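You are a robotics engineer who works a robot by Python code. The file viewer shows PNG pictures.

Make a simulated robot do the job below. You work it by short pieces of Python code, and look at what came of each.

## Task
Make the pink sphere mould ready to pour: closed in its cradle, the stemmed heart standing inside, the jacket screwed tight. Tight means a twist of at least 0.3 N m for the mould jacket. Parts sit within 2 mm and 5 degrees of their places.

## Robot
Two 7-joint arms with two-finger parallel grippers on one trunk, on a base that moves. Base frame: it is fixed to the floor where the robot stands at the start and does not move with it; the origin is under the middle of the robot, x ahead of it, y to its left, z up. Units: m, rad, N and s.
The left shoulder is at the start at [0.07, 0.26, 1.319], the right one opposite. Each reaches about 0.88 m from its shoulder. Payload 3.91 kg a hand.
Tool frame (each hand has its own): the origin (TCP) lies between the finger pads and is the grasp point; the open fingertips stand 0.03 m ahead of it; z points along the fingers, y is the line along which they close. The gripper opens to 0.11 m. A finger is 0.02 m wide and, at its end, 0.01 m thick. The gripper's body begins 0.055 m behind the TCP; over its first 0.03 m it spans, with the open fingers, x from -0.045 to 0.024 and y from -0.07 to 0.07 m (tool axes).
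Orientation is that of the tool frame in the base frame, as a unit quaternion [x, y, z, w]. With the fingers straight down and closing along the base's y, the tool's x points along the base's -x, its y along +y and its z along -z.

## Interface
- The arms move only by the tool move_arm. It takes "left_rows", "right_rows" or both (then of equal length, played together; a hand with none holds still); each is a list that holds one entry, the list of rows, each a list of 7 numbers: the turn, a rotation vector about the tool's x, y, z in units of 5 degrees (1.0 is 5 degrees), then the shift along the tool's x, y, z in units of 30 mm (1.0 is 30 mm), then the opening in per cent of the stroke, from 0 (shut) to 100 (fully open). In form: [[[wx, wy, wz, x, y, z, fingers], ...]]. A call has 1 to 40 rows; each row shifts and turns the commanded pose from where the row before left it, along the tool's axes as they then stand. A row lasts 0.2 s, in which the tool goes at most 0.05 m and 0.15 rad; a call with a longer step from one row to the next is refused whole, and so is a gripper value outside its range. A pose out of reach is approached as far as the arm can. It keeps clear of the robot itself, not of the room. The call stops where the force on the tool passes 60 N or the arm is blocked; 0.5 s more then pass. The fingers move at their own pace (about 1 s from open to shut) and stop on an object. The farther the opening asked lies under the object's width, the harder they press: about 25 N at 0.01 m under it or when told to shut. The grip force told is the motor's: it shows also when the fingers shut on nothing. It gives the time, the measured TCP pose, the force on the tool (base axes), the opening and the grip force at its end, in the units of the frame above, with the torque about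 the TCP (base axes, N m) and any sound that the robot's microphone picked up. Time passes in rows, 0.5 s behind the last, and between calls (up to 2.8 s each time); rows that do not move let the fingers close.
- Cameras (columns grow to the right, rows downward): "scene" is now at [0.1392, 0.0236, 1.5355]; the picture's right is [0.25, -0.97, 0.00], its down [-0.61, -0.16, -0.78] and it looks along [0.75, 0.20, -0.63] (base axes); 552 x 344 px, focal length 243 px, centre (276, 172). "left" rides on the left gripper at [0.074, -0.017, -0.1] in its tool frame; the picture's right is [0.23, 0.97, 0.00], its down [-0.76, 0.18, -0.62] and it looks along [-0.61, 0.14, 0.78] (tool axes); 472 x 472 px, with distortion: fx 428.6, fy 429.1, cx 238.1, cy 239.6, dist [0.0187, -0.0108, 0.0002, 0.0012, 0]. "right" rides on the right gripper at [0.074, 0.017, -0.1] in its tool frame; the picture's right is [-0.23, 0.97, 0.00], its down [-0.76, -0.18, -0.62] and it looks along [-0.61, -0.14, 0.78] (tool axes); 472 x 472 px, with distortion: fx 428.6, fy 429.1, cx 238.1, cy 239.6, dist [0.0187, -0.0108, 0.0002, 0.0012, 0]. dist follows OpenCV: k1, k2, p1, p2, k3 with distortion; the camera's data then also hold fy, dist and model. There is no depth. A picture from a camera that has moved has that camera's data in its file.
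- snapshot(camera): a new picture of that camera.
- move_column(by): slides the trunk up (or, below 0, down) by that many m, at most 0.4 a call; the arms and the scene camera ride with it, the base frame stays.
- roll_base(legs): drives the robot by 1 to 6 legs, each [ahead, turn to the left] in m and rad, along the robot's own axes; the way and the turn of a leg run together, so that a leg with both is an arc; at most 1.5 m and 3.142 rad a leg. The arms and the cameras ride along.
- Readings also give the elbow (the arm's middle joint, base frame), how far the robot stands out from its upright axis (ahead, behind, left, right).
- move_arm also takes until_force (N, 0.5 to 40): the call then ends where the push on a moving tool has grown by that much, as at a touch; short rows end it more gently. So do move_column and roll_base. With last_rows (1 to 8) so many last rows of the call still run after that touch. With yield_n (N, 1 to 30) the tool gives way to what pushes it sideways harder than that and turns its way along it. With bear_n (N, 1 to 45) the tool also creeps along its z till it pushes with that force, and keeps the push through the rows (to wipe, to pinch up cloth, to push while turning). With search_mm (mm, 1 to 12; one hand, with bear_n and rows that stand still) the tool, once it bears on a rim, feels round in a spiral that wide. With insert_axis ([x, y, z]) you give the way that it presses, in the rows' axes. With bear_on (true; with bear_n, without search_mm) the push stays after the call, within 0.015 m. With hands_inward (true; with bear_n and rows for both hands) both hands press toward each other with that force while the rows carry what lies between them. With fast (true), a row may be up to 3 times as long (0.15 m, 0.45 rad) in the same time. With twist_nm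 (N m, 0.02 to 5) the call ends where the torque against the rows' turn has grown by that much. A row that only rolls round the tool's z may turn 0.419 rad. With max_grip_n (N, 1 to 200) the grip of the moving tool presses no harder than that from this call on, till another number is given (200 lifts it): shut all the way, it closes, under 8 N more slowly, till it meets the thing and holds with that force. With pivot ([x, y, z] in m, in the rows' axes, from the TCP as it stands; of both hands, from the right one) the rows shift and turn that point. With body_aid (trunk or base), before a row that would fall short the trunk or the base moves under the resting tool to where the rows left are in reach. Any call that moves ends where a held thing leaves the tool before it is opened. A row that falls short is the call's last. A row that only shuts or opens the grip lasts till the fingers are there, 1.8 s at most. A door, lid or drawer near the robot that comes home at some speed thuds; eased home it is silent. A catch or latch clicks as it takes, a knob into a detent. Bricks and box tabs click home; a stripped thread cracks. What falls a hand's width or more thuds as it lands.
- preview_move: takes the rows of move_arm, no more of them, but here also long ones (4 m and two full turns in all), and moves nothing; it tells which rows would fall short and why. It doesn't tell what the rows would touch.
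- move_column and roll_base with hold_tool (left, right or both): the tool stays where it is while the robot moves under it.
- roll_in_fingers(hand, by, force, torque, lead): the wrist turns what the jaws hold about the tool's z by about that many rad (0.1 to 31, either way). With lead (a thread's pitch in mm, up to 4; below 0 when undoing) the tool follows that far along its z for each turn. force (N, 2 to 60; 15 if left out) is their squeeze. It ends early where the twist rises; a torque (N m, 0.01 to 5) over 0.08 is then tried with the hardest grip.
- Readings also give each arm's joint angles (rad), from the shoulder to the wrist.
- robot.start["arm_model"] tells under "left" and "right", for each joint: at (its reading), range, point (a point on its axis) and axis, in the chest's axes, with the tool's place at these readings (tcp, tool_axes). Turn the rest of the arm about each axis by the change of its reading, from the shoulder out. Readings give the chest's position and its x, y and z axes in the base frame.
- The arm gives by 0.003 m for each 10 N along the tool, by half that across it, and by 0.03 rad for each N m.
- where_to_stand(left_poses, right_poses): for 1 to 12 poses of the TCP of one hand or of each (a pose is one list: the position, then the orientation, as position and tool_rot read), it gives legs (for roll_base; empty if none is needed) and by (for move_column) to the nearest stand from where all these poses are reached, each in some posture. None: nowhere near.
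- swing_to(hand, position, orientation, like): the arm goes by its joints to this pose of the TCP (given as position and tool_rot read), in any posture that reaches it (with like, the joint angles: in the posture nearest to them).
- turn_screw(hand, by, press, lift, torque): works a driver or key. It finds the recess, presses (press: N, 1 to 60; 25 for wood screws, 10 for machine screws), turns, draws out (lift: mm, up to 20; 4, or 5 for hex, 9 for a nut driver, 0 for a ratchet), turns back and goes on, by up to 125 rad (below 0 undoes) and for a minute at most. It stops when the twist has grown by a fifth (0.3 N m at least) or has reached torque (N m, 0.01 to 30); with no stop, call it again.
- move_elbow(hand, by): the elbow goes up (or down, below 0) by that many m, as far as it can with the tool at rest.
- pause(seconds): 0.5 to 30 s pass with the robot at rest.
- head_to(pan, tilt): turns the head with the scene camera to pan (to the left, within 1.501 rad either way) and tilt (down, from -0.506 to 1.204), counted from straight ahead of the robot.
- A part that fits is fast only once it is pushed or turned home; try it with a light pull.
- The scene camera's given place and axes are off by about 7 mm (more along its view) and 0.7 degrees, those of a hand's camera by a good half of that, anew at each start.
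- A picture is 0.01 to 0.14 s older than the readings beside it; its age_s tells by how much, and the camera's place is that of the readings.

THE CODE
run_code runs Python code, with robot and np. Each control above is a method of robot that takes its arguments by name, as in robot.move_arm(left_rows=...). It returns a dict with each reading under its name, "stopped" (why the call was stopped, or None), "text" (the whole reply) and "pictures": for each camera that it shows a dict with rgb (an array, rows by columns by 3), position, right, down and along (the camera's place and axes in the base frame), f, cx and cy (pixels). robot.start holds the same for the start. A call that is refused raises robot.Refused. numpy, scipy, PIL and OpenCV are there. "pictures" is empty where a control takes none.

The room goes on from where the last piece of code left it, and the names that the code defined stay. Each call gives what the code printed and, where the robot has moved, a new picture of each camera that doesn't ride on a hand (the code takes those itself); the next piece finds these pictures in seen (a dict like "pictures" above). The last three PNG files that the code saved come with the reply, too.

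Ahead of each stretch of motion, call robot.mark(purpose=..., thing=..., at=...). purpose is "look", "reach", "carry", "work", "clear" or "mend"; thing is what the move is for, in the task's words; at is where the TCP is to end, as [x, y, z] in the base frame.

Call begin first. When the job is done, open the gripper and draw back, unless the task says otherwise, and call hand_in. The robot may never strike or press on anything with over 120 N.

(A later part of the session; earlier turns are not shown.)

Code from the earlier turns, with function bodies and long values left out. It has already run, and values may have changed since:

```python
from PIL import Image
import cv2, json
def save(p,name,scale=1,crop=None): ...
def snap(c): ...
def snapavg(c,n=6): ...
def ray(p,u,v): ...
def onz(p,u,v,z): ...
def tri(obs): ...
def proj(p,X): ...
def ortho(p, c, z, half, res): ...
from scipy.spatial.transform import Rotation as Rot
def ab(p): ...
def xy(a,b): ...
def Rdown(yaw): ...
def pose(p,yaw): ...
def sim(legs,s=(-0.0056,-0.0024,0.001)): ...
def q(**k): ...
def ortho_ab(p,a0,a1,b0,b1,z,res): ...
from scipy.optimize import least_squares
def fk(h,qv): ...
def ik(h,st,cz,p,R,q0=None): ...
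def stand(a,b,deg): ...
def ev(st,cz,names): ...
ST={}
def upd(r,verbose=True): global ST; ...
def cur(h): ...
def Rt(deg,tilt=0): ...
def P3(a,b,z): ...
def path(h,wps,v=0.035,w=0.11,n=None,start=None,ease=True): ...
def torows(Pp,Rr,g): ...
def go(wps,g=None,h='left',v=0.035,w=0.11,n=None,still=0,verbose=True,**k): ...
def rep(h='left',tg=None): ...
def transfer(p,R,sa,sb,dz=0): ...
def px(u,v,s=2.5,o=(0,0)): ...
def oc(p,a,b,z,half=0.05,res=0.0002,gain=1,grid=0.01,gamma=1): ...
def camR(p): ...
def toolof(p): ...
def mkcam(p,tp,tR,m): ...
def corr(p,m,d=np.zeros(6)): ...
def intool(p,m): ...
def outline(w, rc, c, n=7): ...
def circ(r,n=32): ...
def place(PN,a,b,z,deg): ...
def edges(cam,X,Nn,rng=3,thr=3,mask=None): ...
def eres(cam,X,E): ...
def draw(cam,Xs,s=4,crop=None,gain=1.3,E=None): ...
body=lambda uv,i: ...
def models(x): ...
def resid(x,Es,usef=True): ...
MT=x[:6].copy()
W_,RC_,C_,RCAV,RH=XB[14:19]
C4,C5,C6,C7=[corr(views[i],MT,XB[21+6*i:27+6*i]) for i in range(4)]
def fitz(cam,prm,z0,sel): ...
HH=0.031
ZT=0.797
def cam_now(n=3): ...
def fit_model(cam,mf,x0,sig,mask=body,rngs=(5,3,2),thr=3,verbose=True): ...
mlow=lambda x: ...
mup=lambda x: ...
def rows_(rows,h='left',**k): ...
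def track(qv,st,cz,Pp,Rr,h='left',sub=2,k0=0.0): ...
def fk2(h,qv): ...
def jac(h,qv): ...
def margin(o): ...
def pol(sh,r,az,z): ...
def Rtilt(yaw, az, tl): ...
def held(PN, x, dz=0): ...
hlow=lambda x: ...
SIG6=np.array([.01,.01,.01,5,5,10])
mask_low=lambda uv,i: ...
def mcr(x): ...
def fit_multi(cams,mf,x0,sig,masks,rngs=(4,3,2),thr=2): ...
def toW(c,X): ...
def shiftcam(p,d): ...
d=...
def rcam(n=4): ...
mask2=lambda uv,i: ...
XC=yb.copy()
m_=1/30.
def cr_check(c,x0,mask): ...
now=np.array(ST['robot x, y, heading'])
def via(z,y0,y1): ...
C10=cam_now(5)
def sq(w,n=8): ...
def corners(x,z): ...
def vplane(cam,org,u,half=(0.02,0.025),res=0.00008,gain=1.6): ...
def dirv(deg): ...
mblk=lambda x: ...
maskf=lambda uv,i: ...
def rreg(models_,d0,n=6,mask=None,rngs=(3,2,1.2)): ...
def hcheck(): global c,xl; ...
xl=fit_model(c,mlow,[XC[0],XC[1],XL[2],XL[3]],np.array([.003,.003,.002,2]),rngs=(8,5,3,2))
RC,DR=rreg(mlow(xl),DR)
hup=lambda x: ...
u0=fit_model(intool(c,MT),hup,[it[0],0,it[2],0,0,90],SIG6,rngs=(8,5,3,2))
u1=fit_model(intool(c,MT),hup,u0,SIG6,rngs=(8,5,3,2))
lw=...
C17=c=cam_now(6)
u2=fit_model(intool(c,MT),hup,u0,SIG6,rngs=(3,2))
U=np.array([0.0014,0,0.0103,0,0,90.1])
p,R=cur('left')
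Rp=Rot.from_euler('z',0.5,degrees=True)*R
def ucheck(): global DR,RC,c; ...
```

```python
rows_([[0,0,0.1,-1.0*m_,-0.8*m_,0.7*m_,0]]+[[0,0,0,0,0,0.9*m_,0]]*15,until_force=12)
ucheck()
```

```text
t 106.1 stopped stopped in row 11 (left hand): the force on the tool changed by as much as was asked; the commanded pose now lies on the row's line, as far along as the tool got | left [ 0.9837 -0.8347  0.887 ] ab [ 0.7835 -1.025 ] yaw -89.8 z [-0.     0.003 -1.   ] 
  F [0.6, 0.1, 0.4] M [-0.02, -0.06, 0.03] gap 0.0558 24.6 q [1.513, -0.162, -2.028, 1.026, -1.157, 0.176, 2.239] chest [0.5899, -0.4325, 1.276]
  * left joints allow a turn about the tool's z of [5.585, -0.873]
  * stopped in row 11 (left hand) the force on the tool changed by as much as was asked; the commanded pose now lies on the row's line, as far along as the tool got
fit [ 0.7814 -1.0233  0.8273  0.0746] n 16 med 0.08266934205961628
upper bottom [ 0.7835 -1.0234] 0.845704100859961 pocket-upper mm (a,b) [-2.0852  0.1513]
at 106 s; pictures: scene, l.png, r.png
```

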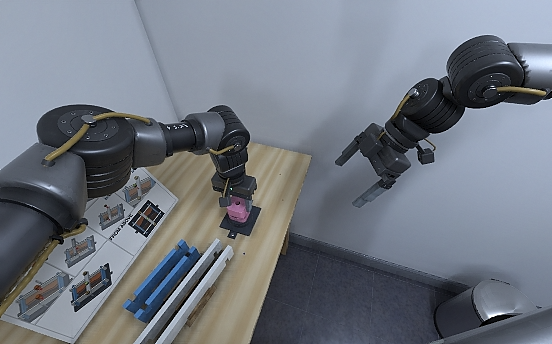

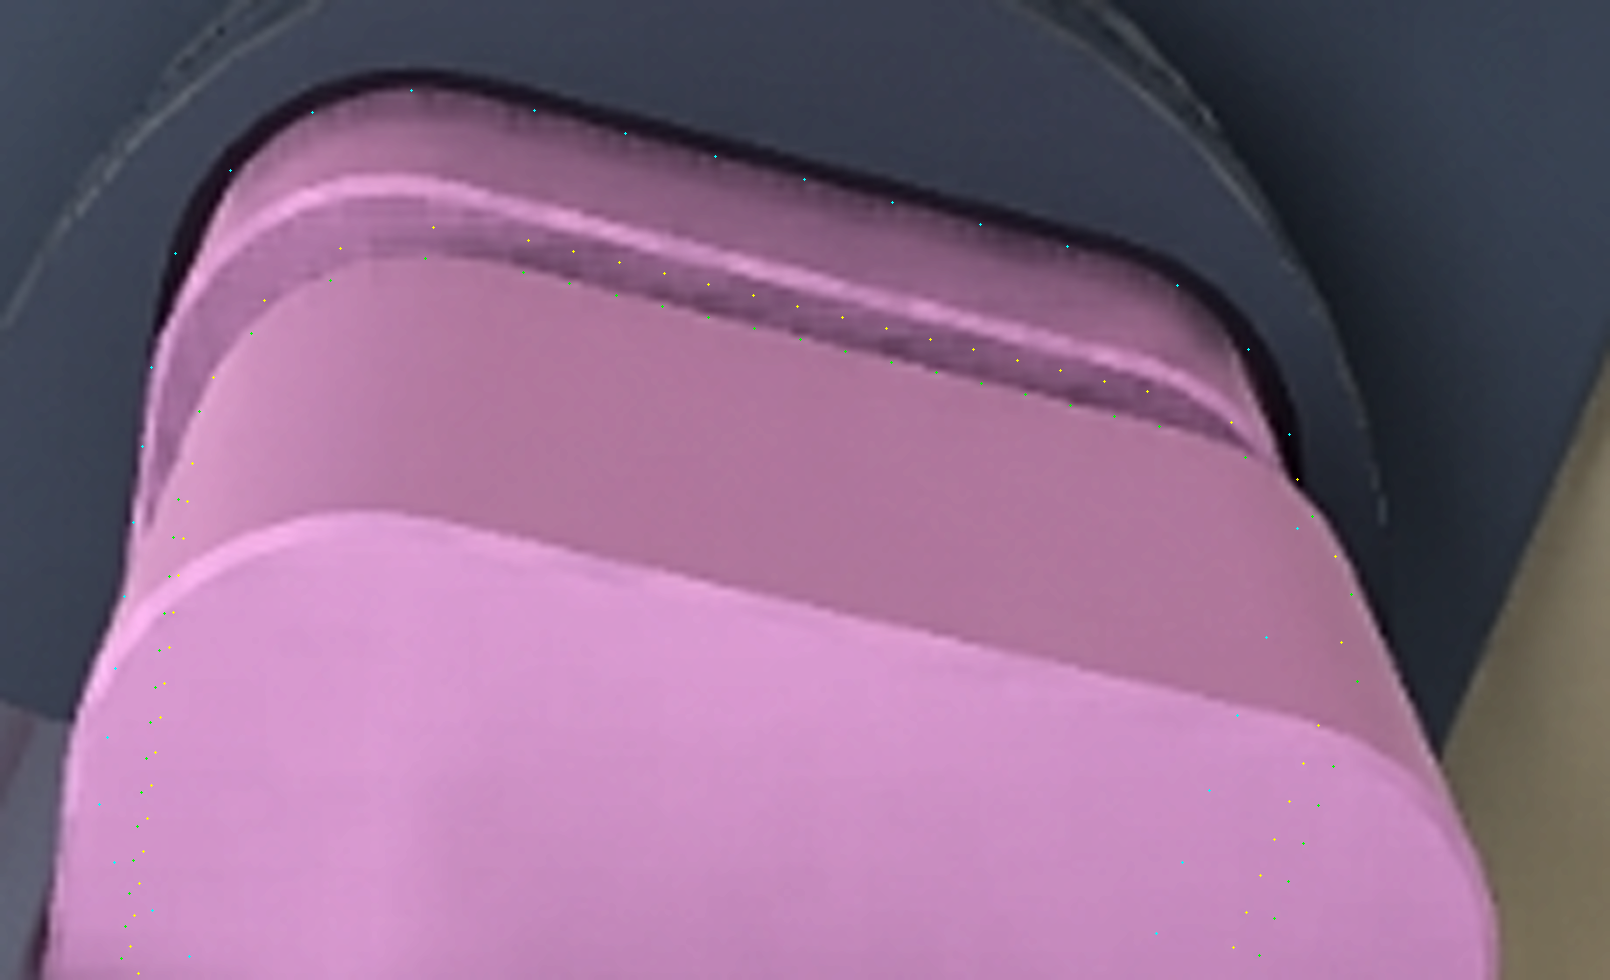

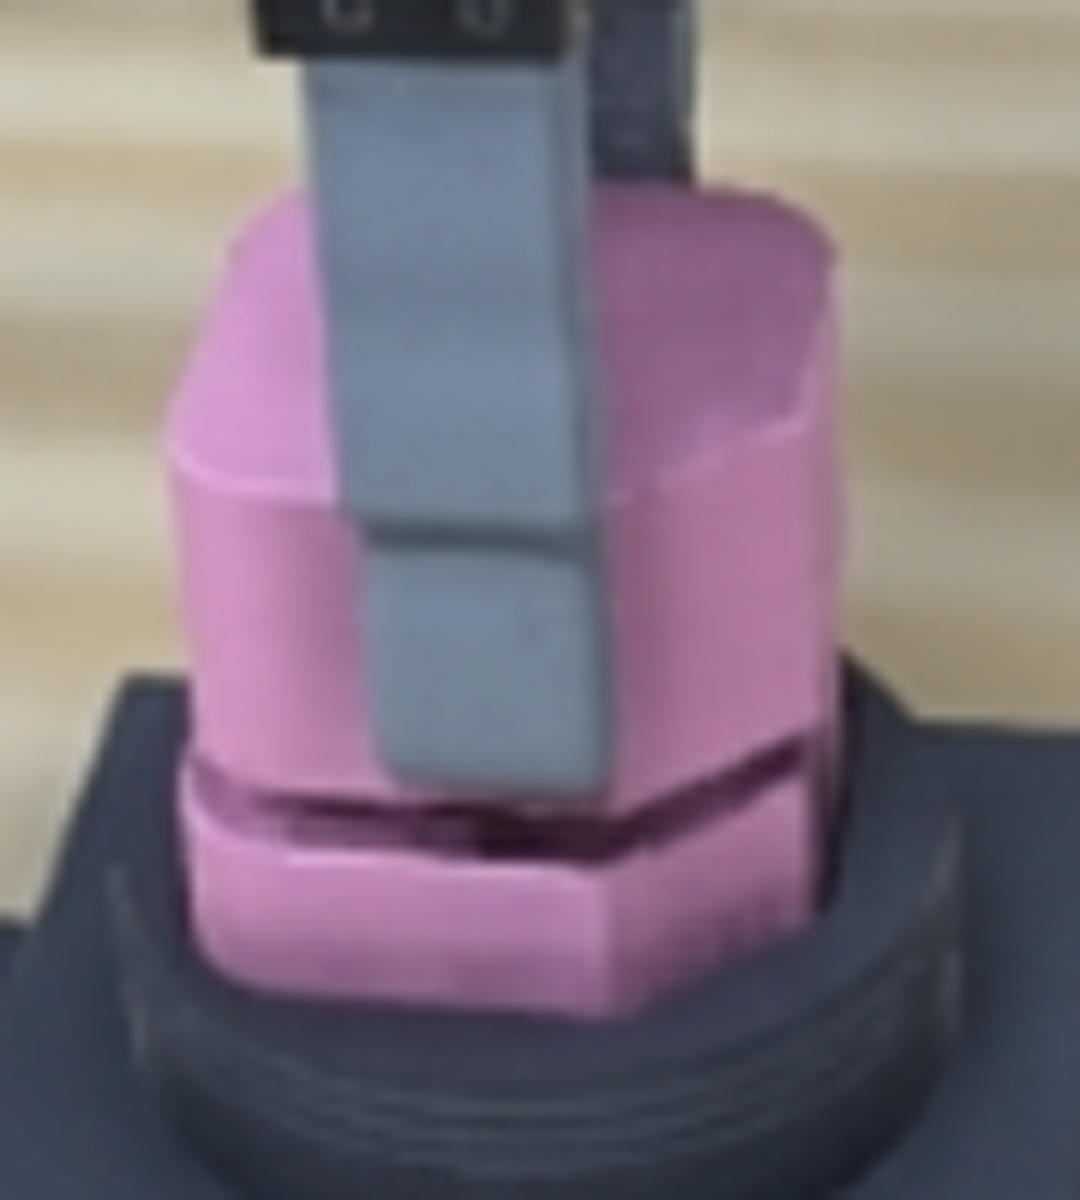

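```python
rows_([[0,0,0,0.5*m_,-1.0*m_,-0.3*m_,0],[0,0,0,0.5*m_,-0.9*m_,0.3*m_,0]])
ucheck()
```

```text
t 106.9 stopped None | left [ 0.9815 -0.8327  0.8857] ab [ 0.7818 -1.0225] yaw -89.8 z [-0.002  0.004 -1.   ] 
  F [0.7, 0.5, -1.0] M [-0.04, -0.04, 0.0] gap 0.0558 25.0 q [1.511, -0.159, -2.023, 1.04, -1.157, 0.168, 2.246] chest [0.5901, -0.4327, 1.2761]
  * left joints allow a turn about the tool's z of [5.585, -0.873]
fit [ 0.7818 -1.0223  0.8273 -0.0249] n 16 med 0.09444288634369886
upper bottom [ 0.7817 -1.021 ] 0.844406531964518 pocket-upper mm (a,b) [ 0.0906 -1.3016]
at 107 s; pictures: scene, l.png, r.png
```

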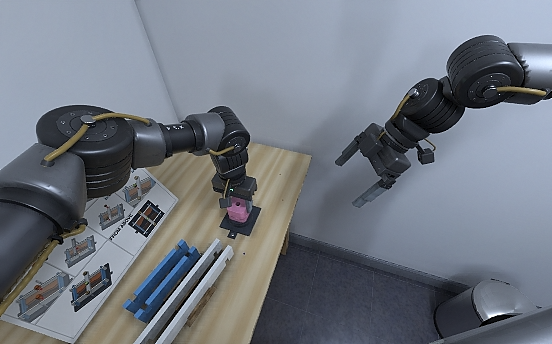

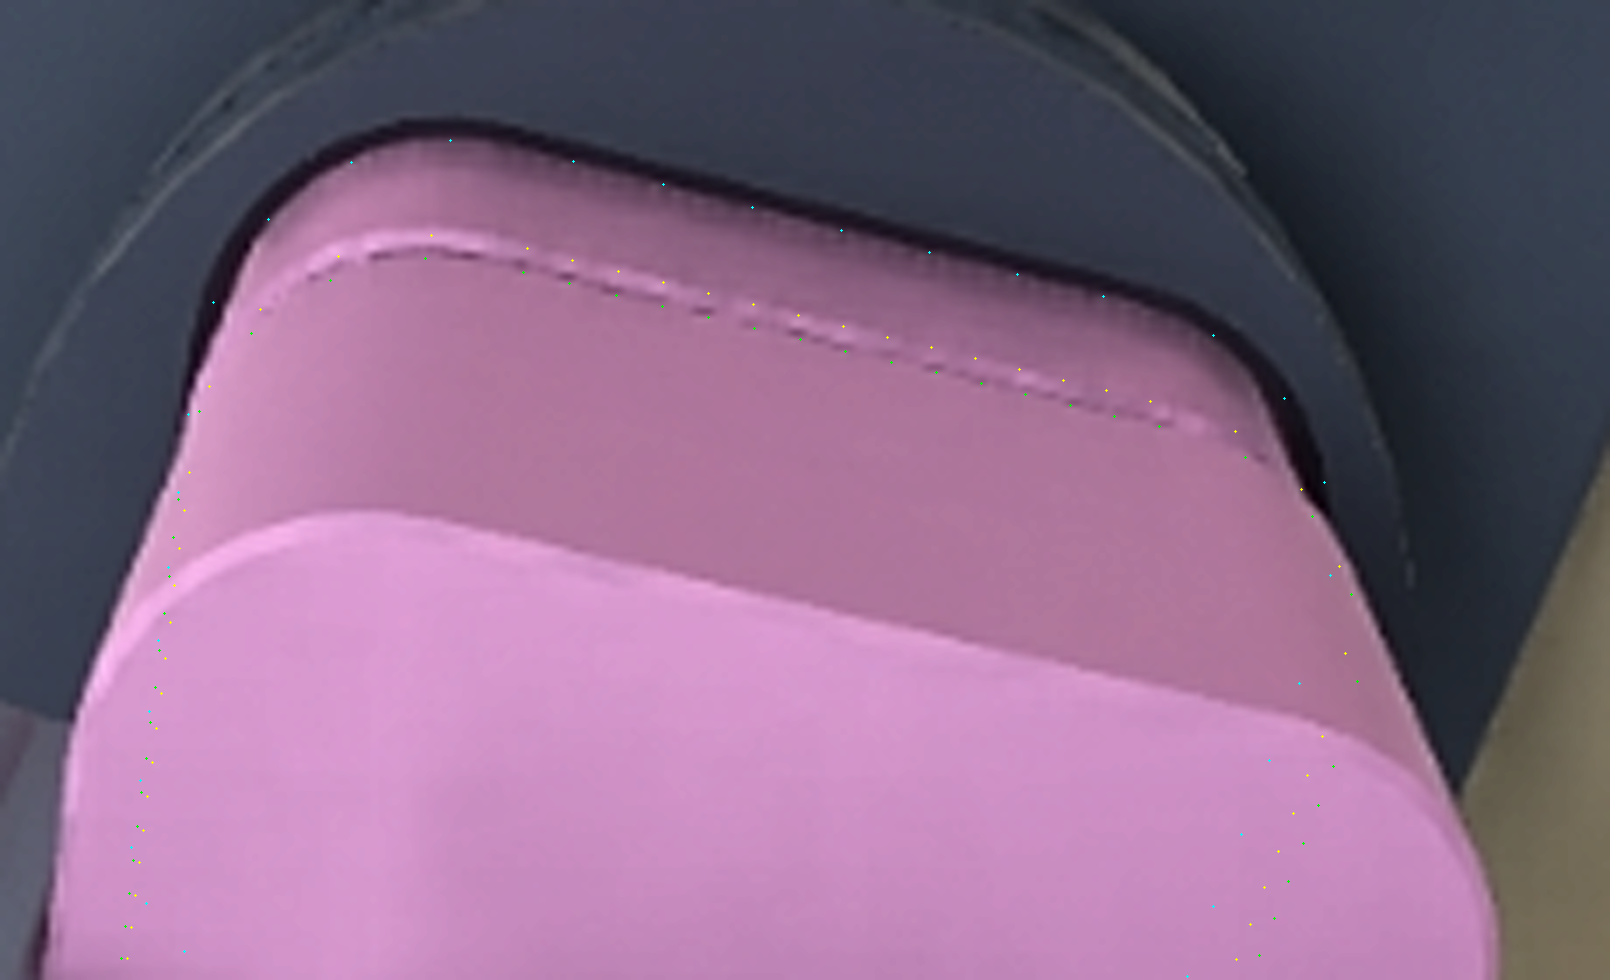

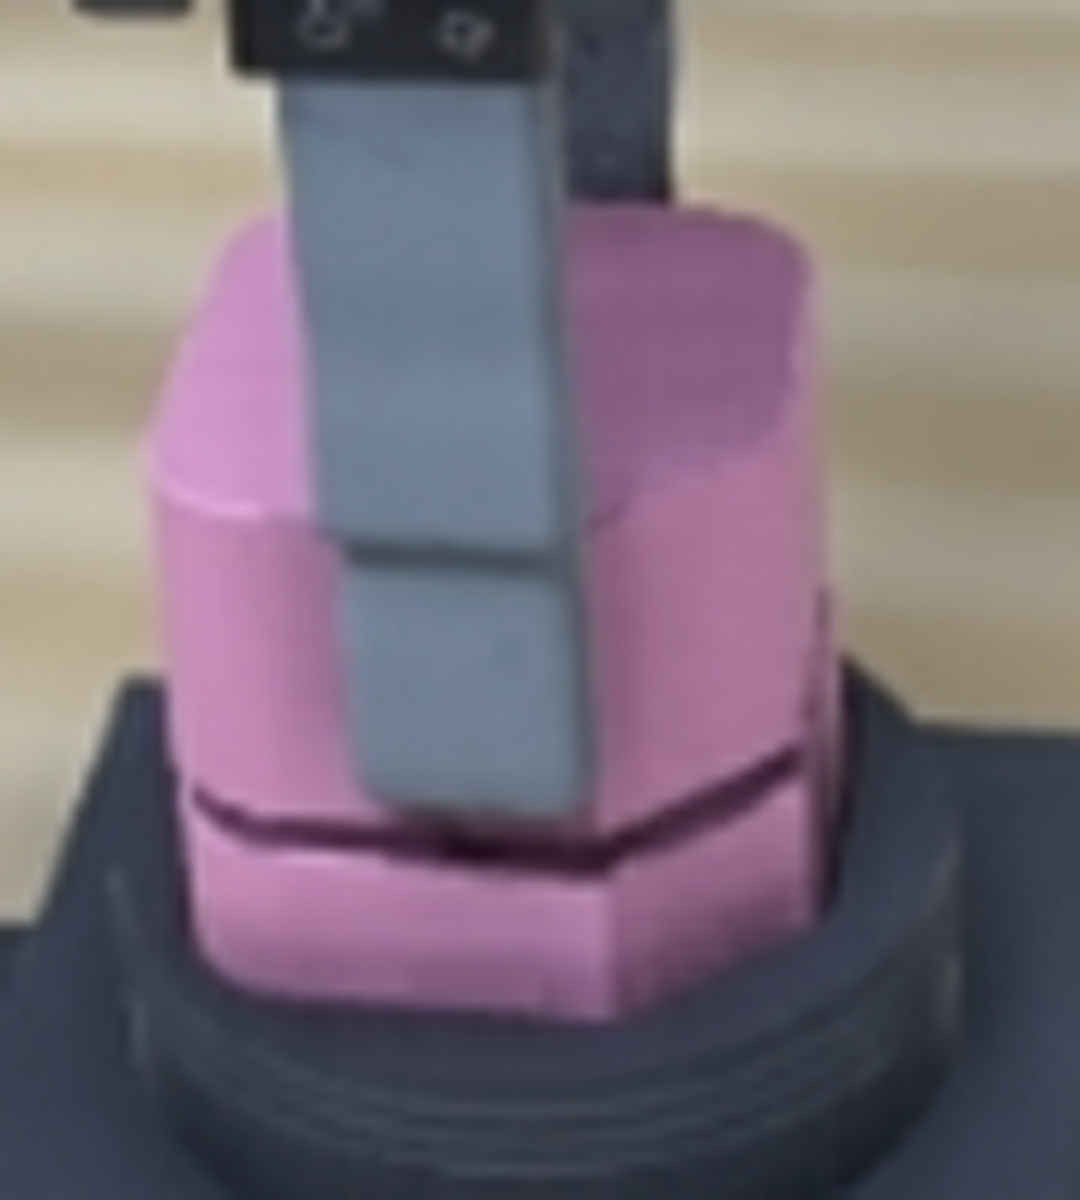

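```python
robot.mark(purpose="work",thing="upper half of the pink sphere mould",at=list(map(float,cur('left')[0]-[0,0,0.004])))
rows_([[0,0,0,-0.2*m_,0,0.9*m_,0]]+[[0,0,0,0,0,0.9*m_,0]]*12,until_force=16)
ucheck();u3=fit_model(intool(c,MT),hup,u2,SIG6,rngs=(5,3,2))
```

```text
t 110.2 stopped stopped in row 13 (left hand): the force on the tool changed by as much as was asked; the commanded pose now lies on the row's line, as far along as the tool got | left [ 0.9809 -0.8345  0.8835] ab [ 0.7808 -1.0242] yaw -89.8 z [ 0.001  0.002 -1.   ] 
  F [-0.7, 0.6, -0.1] M [-0.02, -0.01, 0.01] gap 0.0558 24.7 q [1.503, -0.166, -2.025, 1.019, -1.157, 0.168, 2.236] chest [0.589, -0.4325, 1.2765]
  * left joints allow a turn about the tool's z of [5.585, -1.047]
  * stopped in row 13 (left hand) the force on the tool changed by as much as was asked; the commanded pose now lies on the row's line, as far along as the tool got
fit [ 0.7814 -1.0232  0.8273 -0.0977] n 15 med 0.09152220868921485
upper bottom [ 0.7808 -1.0227] 0.842201834891735 pocket-upper mm (a,b) [ 0.5794 -0.456 ]
fit [ 0.0014  0.      0.0105 -0.081  -0.3535 90.2109] n 68 med 0.17961584152539872
at 110 s; pictures: scene, l.png, r.png
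```

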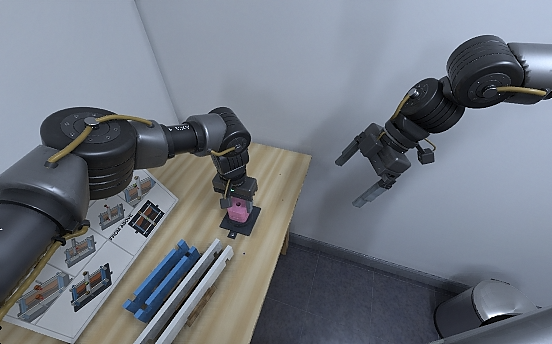

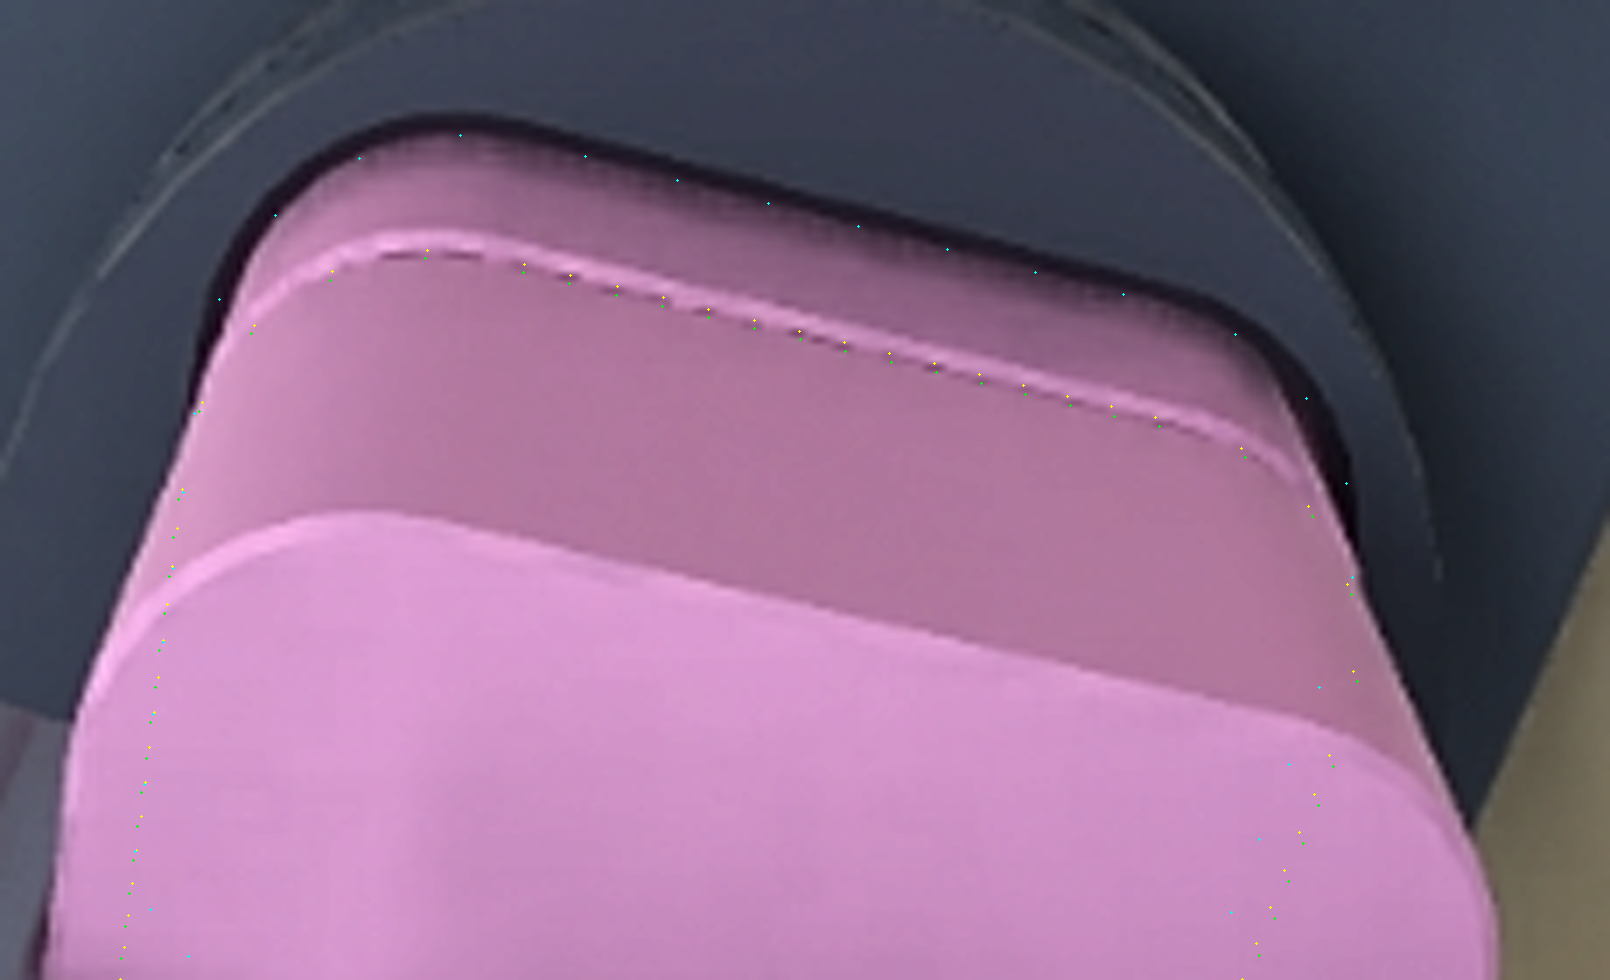

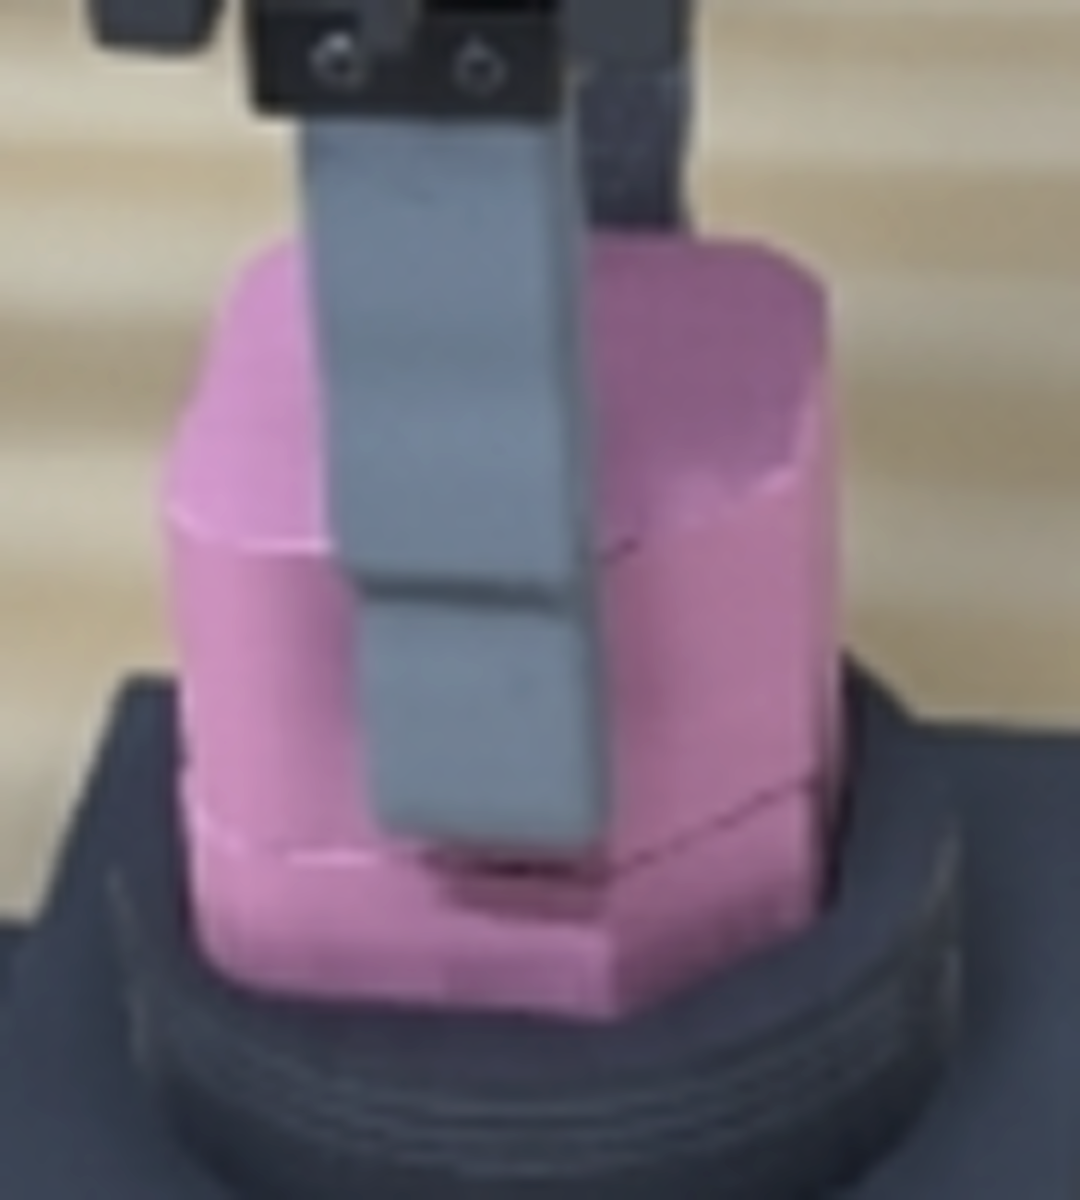

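```python
p,R=cur('left')
robot.mark(purpose="clear",thing="upper half of the pink sphere mould",at=list(map(float,p+[0,0,0.038])))
rows_([[0,0,0,0,0,0,62],[0,0,0,0,0,-6*m_,64],[0,0,0,0,0,-12*m_,64],[0,0,0,0,0,-12*m_,64],[0,0,0,0,0,-8*m_,64]])
C18=c=cam_now(5);XUP=fit_model(c,mup,[0.7813,-1.0222,0.8725,0.2],np.array([.003,.003,.003,2]),rngs=(8,5,3,2))
Image.fromarray(draw(c,[q_[0] for q_ in mup(XUP)],3,(60,0,420,290),1.4)).save('m.png')
lw=[(P3(0.79,-1.0,0.94),Rt(-90))]+via(0.944,-90,-90)[:3]+[(P3(1.10,-0.32,0.944),Rt(-90)),(P3(1.133,-0.25,0.94),Rt(-90))]
PR=path('left',lw,v=0.036);t=robot.preview_move(left_rows=[torows(*PR,64)])['text'];o=track(ST['left_joint angles'],now,1.273,*PR);print(len(o),t,margin(o).round(2),o[:,7].max().round(3))
if t.startswith('every') and o[:,7].max()<0.008 and abs(XUP[2]-0.8725)<0.0025:
    robot.mark(purpose="reach",thing="mould jacket",at=list(map(float,P3(1.134,-0.255,0.888))))
    go(lw,v=0.036)
    C19=c=cam_now(5);save(c,'l.png',2.5)
RU=rcam(8)
Image.fromarray(draw(RU,[],10,(125,90,235,205),1.1)[::-1,::-1]).save('r.png')
```

```text
t 111.9 stopped None | left [ 0.9788 -0.8349  0.9194] ab [ 0.7787 -1.0241] yaw -89.8 z [ 0.001  0.002 -1.   ] 
  F [-0.1, 0.5, 0.3] M [0.01, 0.02, 0.01] gap 0.0708 0.0 q [1.564, -0.145, -1.97, 1.093, -1.213, 0.173, 2.269] chest [0.5904, -0.432, 1.2758]
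  * left joints allow a turn about the tool's z of [5.585, -0.873]
fit [ 0.7803 -1.0229  0.8735  0.2817] n 65 med 0.19182867626896707
25 every row is in reach [1.21 0.3  0.52 0.1  0.   1.77 0.48] 0.0
t 117.4 stopped None | left [ 1.1651 -0.0013  0.9422] ab [ 1.1381 -0.2493] yaw -90.4 z [-0.004 -0.002 -1.   ] 
  F [0.0, 0.1, -0.1] M [0.03, 0.0, -0.01] gap 0.0708 0.1 q [1.29, 2.065, -1.775, 1.752, -1.107, 0.054, 0.677] chest [0.5896, -0.4318, 1.2757]
  err mm [4.9 1.8 2.2] deg [-0.11  0.23 -0.36]
  * left joints allow a turn about the tool's z of [3.84, -2.269]
at 117 s; pictures: scene, m.png, l.png, r.png
```

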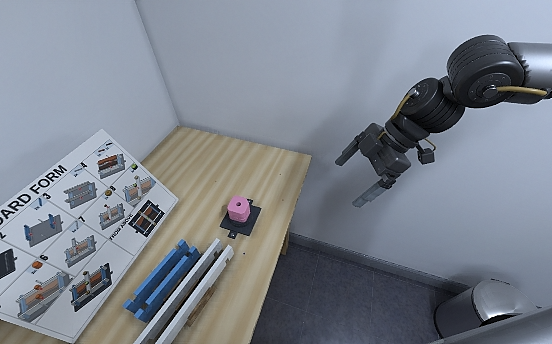

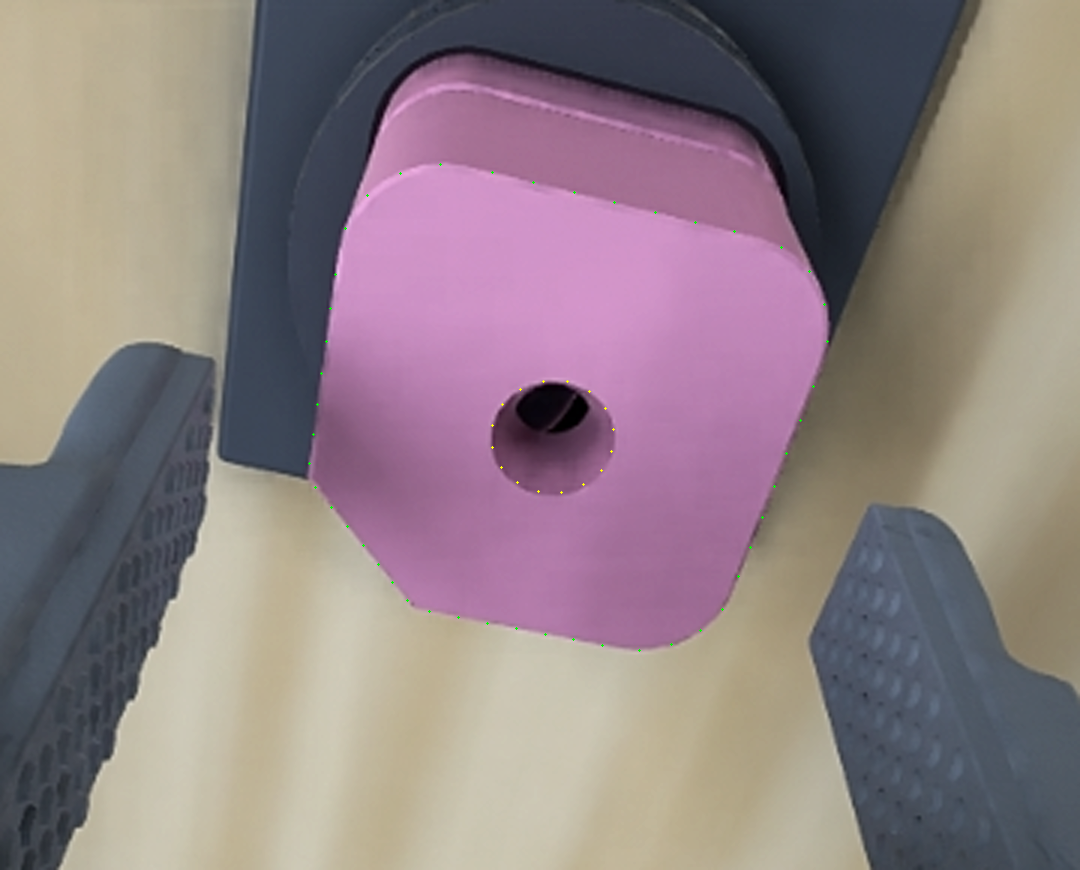

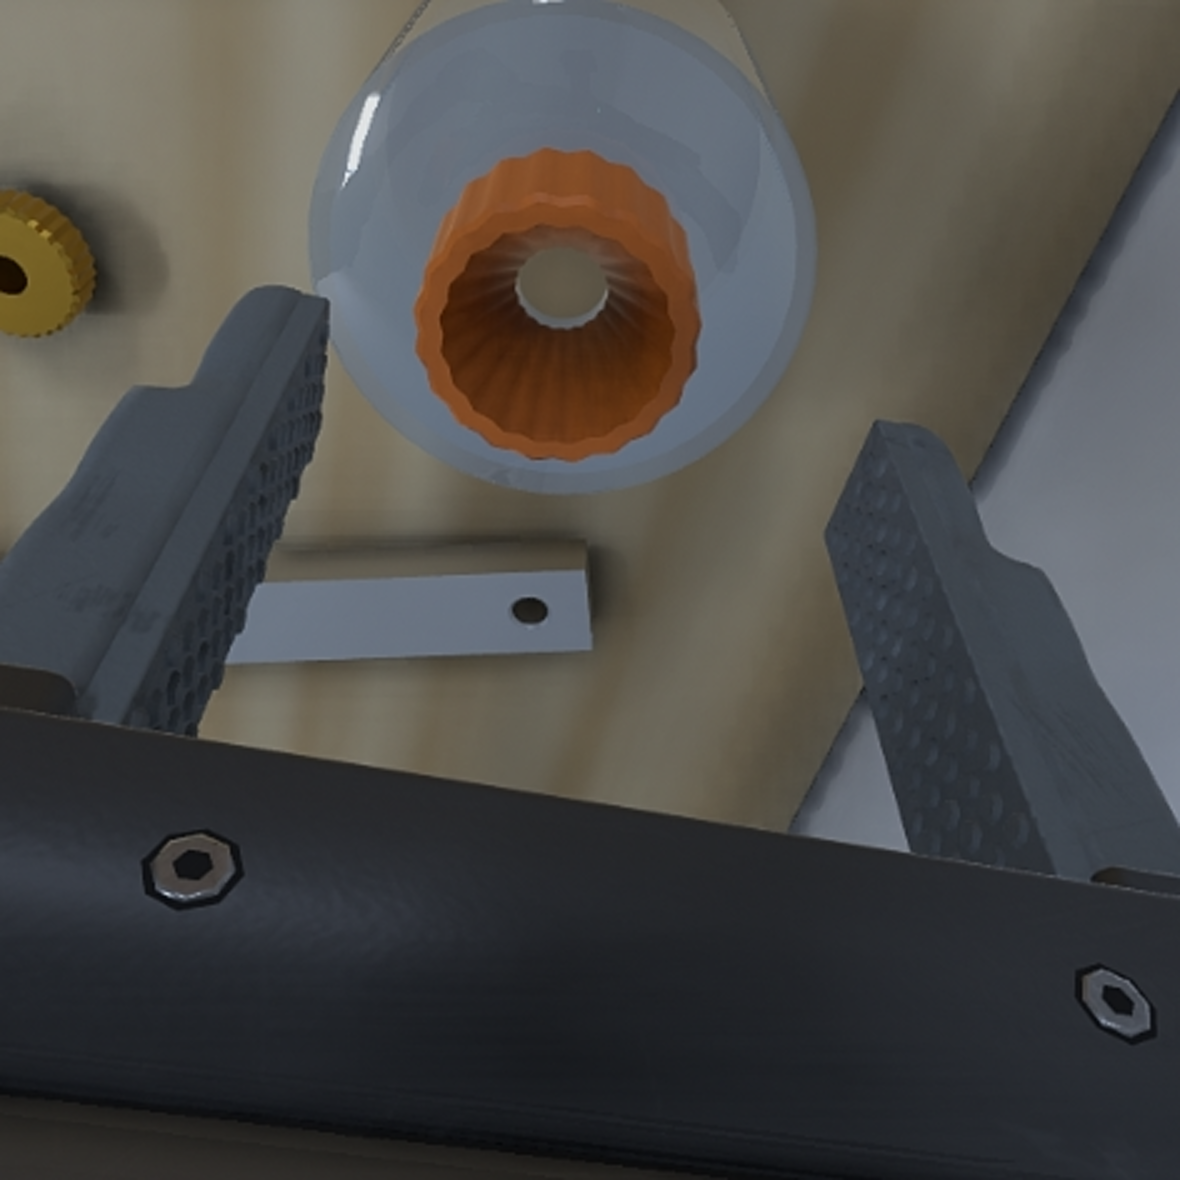

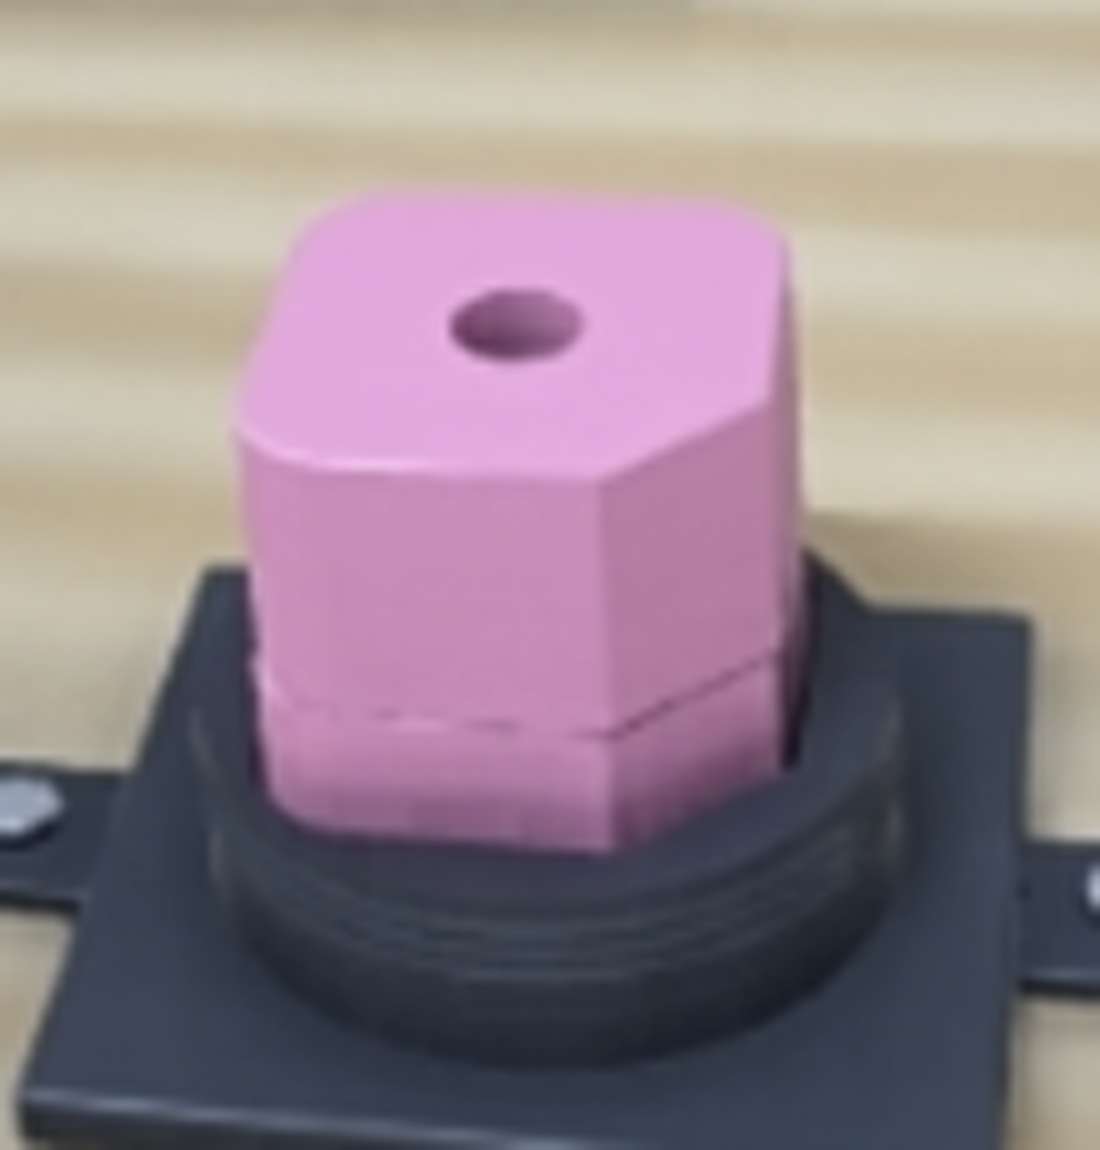

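```python
pts=[(C4,'bot',[(175,298),(240,330),(285,385),(299,425)]),(C10,'bot',[(640,613),(560,635),(700,616),(520,672)]),
(C4,'top',[(160,640),(215,620),(245,575),(248,520),(215,462),(165,425)]),(C10,'top',[(600,794),(665,789),(725,795)]),
(C19,'top',[(308,240),(330,125),(420,25),(817,260),(790,135),(700,35),(570,494),(450,466),(360,385),(700,456),(790,355)]),
(C19,'nt',[(416,325),(700,325),(558,461),(555,193),(455,230),(660,232),(458,422),(660,420)]),(C4,'nt',[(80,635),(148,585),(125,620),(110,522),(140,545)]),
(C19,'nb',[(560,149),(480,178),(640,175)]),(C4,'nb',[(130,476),(165,505),(176,540)])]
def jres(x):
    a,b,Rb,zb,rn,zt=x;out=[]
    for cc,k,uv in pts:
        r_,z={'bot':(Rb,ZT),'top':(Rb,zb),'nt':(rn,zt),'nb':(rn,zb)}[k]
        out+=[(np.linalg.norm(ab(onz(cc,*px(u,v),z))-[a,b])-r_)*1000 for u,v in uv]
    return np.array(out)
s=least_squares(jres,[1.134,-0.255,0.044,0.853,0.021,0.875],x_scale=.001);J=s.x;print(J,s.fun.round(1))
def mj(x): return [place(circ(x[2],48),x[0],x[1],x[3],0),place(circ(x[4],32),x[0],x[1],x[5],0),place(circ(x[4],32),x[0],x[1],x[3],0),place(circ(x[2],48),x[0],x[1],x[3]-(J[3]-ZT),0)]
Image.fromarray(np.hstack([draw(C19,[q_[0] for q_ in mj(J)],4,(110,0,340,220),1.7),draw(C4,[q_[0] for q_ in mj(J)],4,(0,80,150,300),1.7)])).save('l.png')
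Image.fromarray(oc(C19,J[0],J[1],J[5],0.03,0.00007,2,0.01)).save('o.png')
Image.fromarray(vplane(shiftcam(RU,DR-d),P3(XC[0]-0.0385,XC[1]-0.008,0.797),dirv(-78),(0.02,0.02),0.00006,2.5)).save('v.png')
```

```text
[ 1.1321 -0.254   0.0432  0.8582  0.0224  0.8787] [-0.   0.4 -0.1  0.  -1.  -0.7 -0.3 -1.2 -0.2 -0.1 -0.9  0.4  0.7 -0.5
 -0.1 -0.7 -0.4  0.1  1.2  1.8  0.7  1.1  1.3 -0.2 -0.2 -0.9 -0.2 -0.1
 -0.2  0.3  0.5 -0.1 -0.   0.6  0.4  0.1  0.7 -1.3 -1.9 -0.   1.   0.2
 -0.3  0.4 -0.5  0.3 -0.2]
at 117 s; pictures: l.png, o.png, v.png
```

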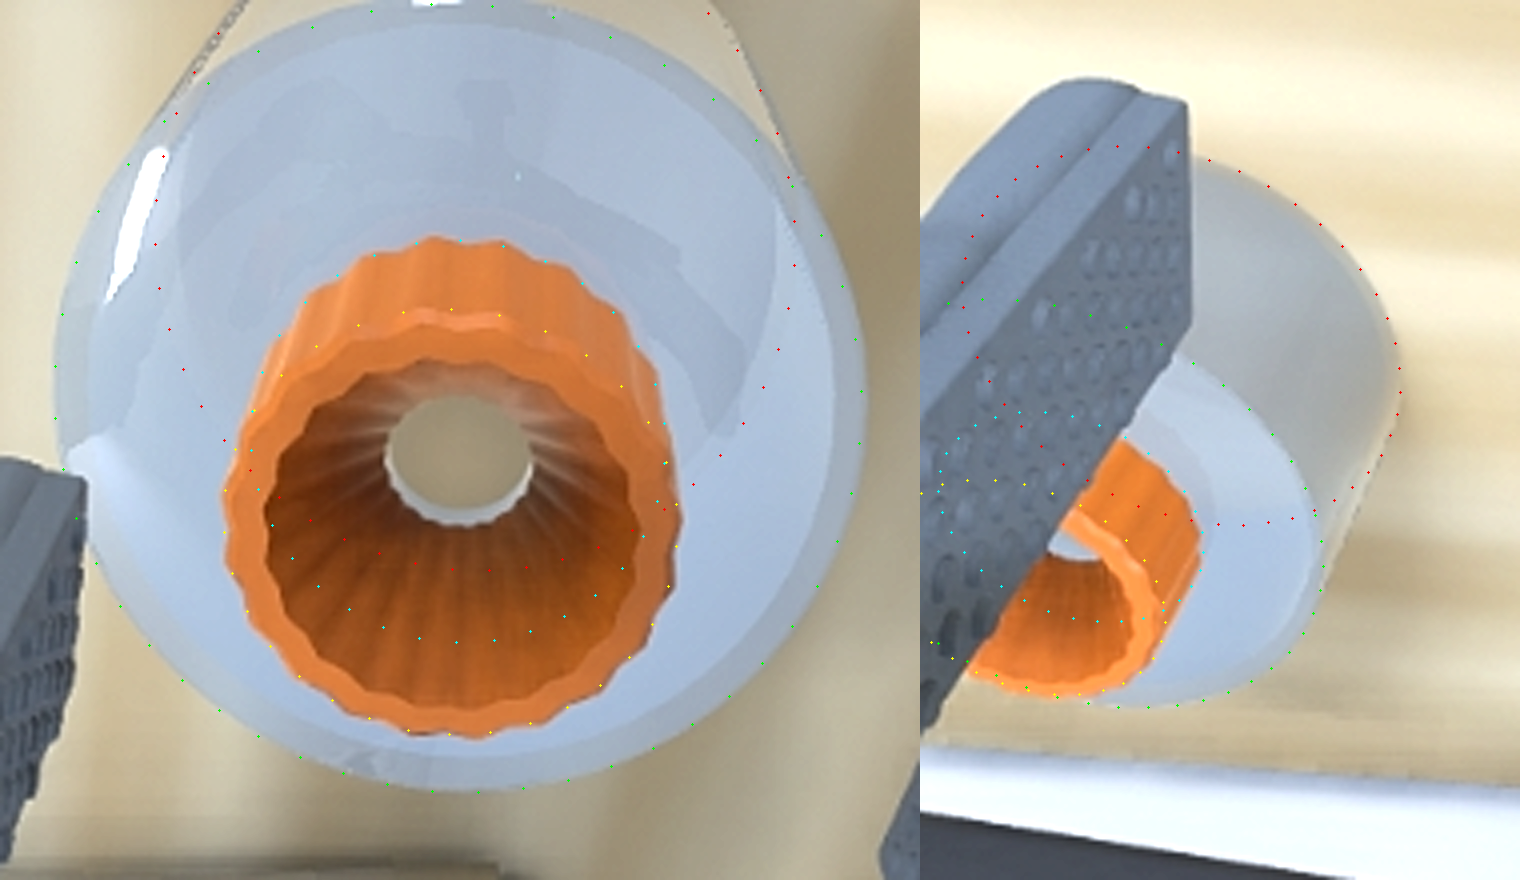

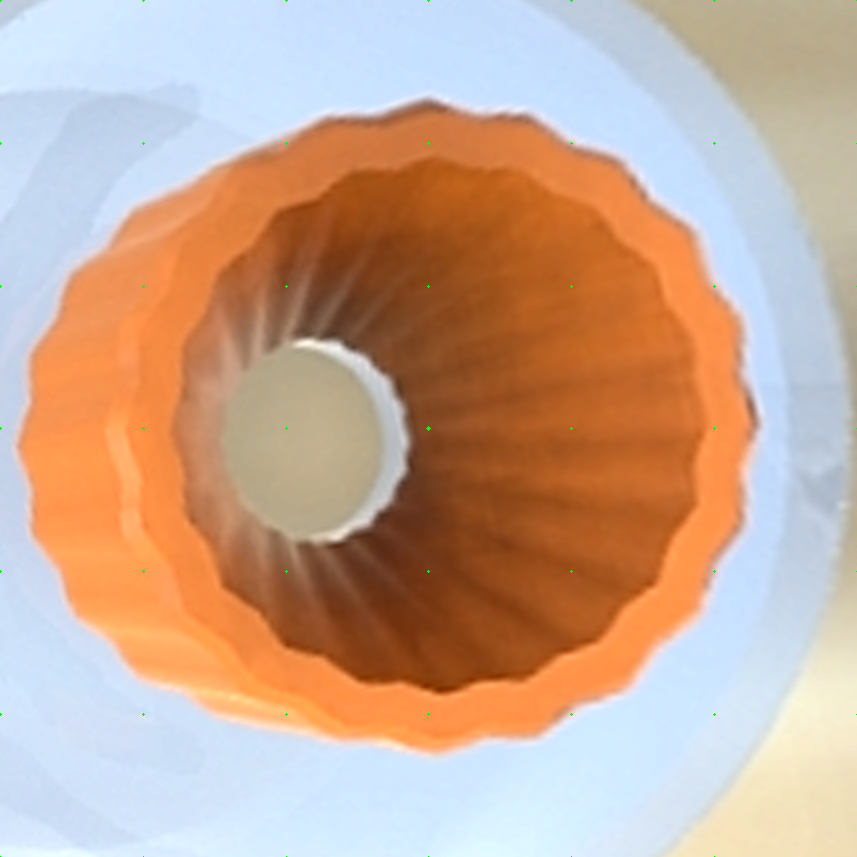

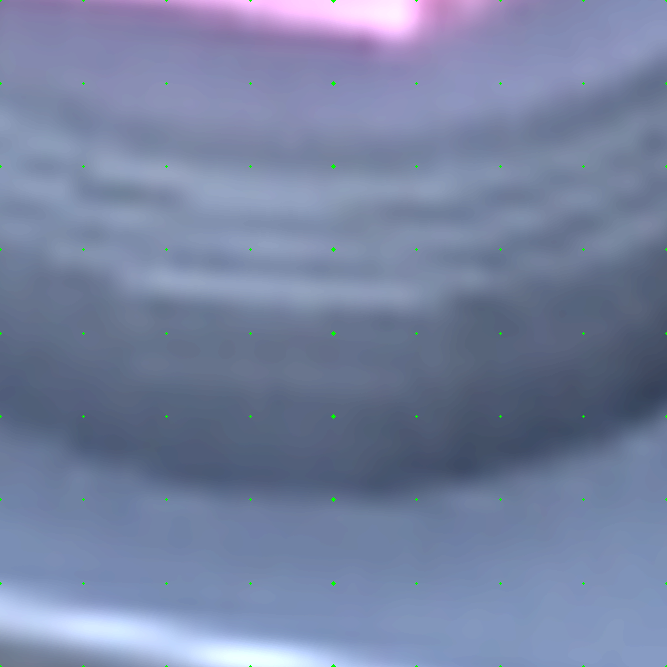

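```python
Rg=Rt(-80);pg=P3(1.1321,-0.2547,0.8945)
robot.mark(purpose="reach",thing="mould jacket",at=list(map(float,pg)))
go([(pg+[0,0,0.025],Rg),(pg,Rg)],v=0.012,w=0.06,g=(64,56))
C20=c=cam_now(5)
def mj2(x): return [place(circ(x[2],48),x[0],x[1],x[3],0),place(circ(x[4],60),x[0],x[1],x[5],0)]
J2=fit_multi([C19,C20],mj2,[1.1321,-0.2547,0.0437,0.857,0.0183,0.879],np.array([.003,.003,.001,.003,.001,.003]),[body]*2,rngs=(8,5,3,2))
Image.fromarray(draw(c,[q_[0] for q_ in mj2(J2)],3.4,(40,0,440,330),1.7)).save('l.png')
print('in tool',c['tR'].inv().apply(P3(J2[0],J2[1],J2[5])-c['tp']))
```

```text
t 119.4 stopped None | left [ 1.1606 -0.0088  0.8935] ab [ 1.1321 -0.2556] yaw -80.0 z [ 0.001  0.004 -1.   ] 
  F [-0.2, -1.5, -0.7] M [0.0, 0.0, -0.02] gap 0.0608 0.0 q [1.382, 2.016, -1.981, 1.724, -0.986, -0.007, 0.862] chest [0.5896, -0.4318, 1.2759]
  err mm [ 0.2 -0.9 -1. ] deg [ 0.25 -0.03 -0.02]
  * left joints allow a turn about the tool's z of [4.014, -2.269]
fit [ 1.132  -0.254   0.0436  0.8577  0.0182  0.8808] n 201 med 0.38797218326528565
in tool [0.0016 0.0002 0.0128]
at 119 s; pictures: scene, l.png
```

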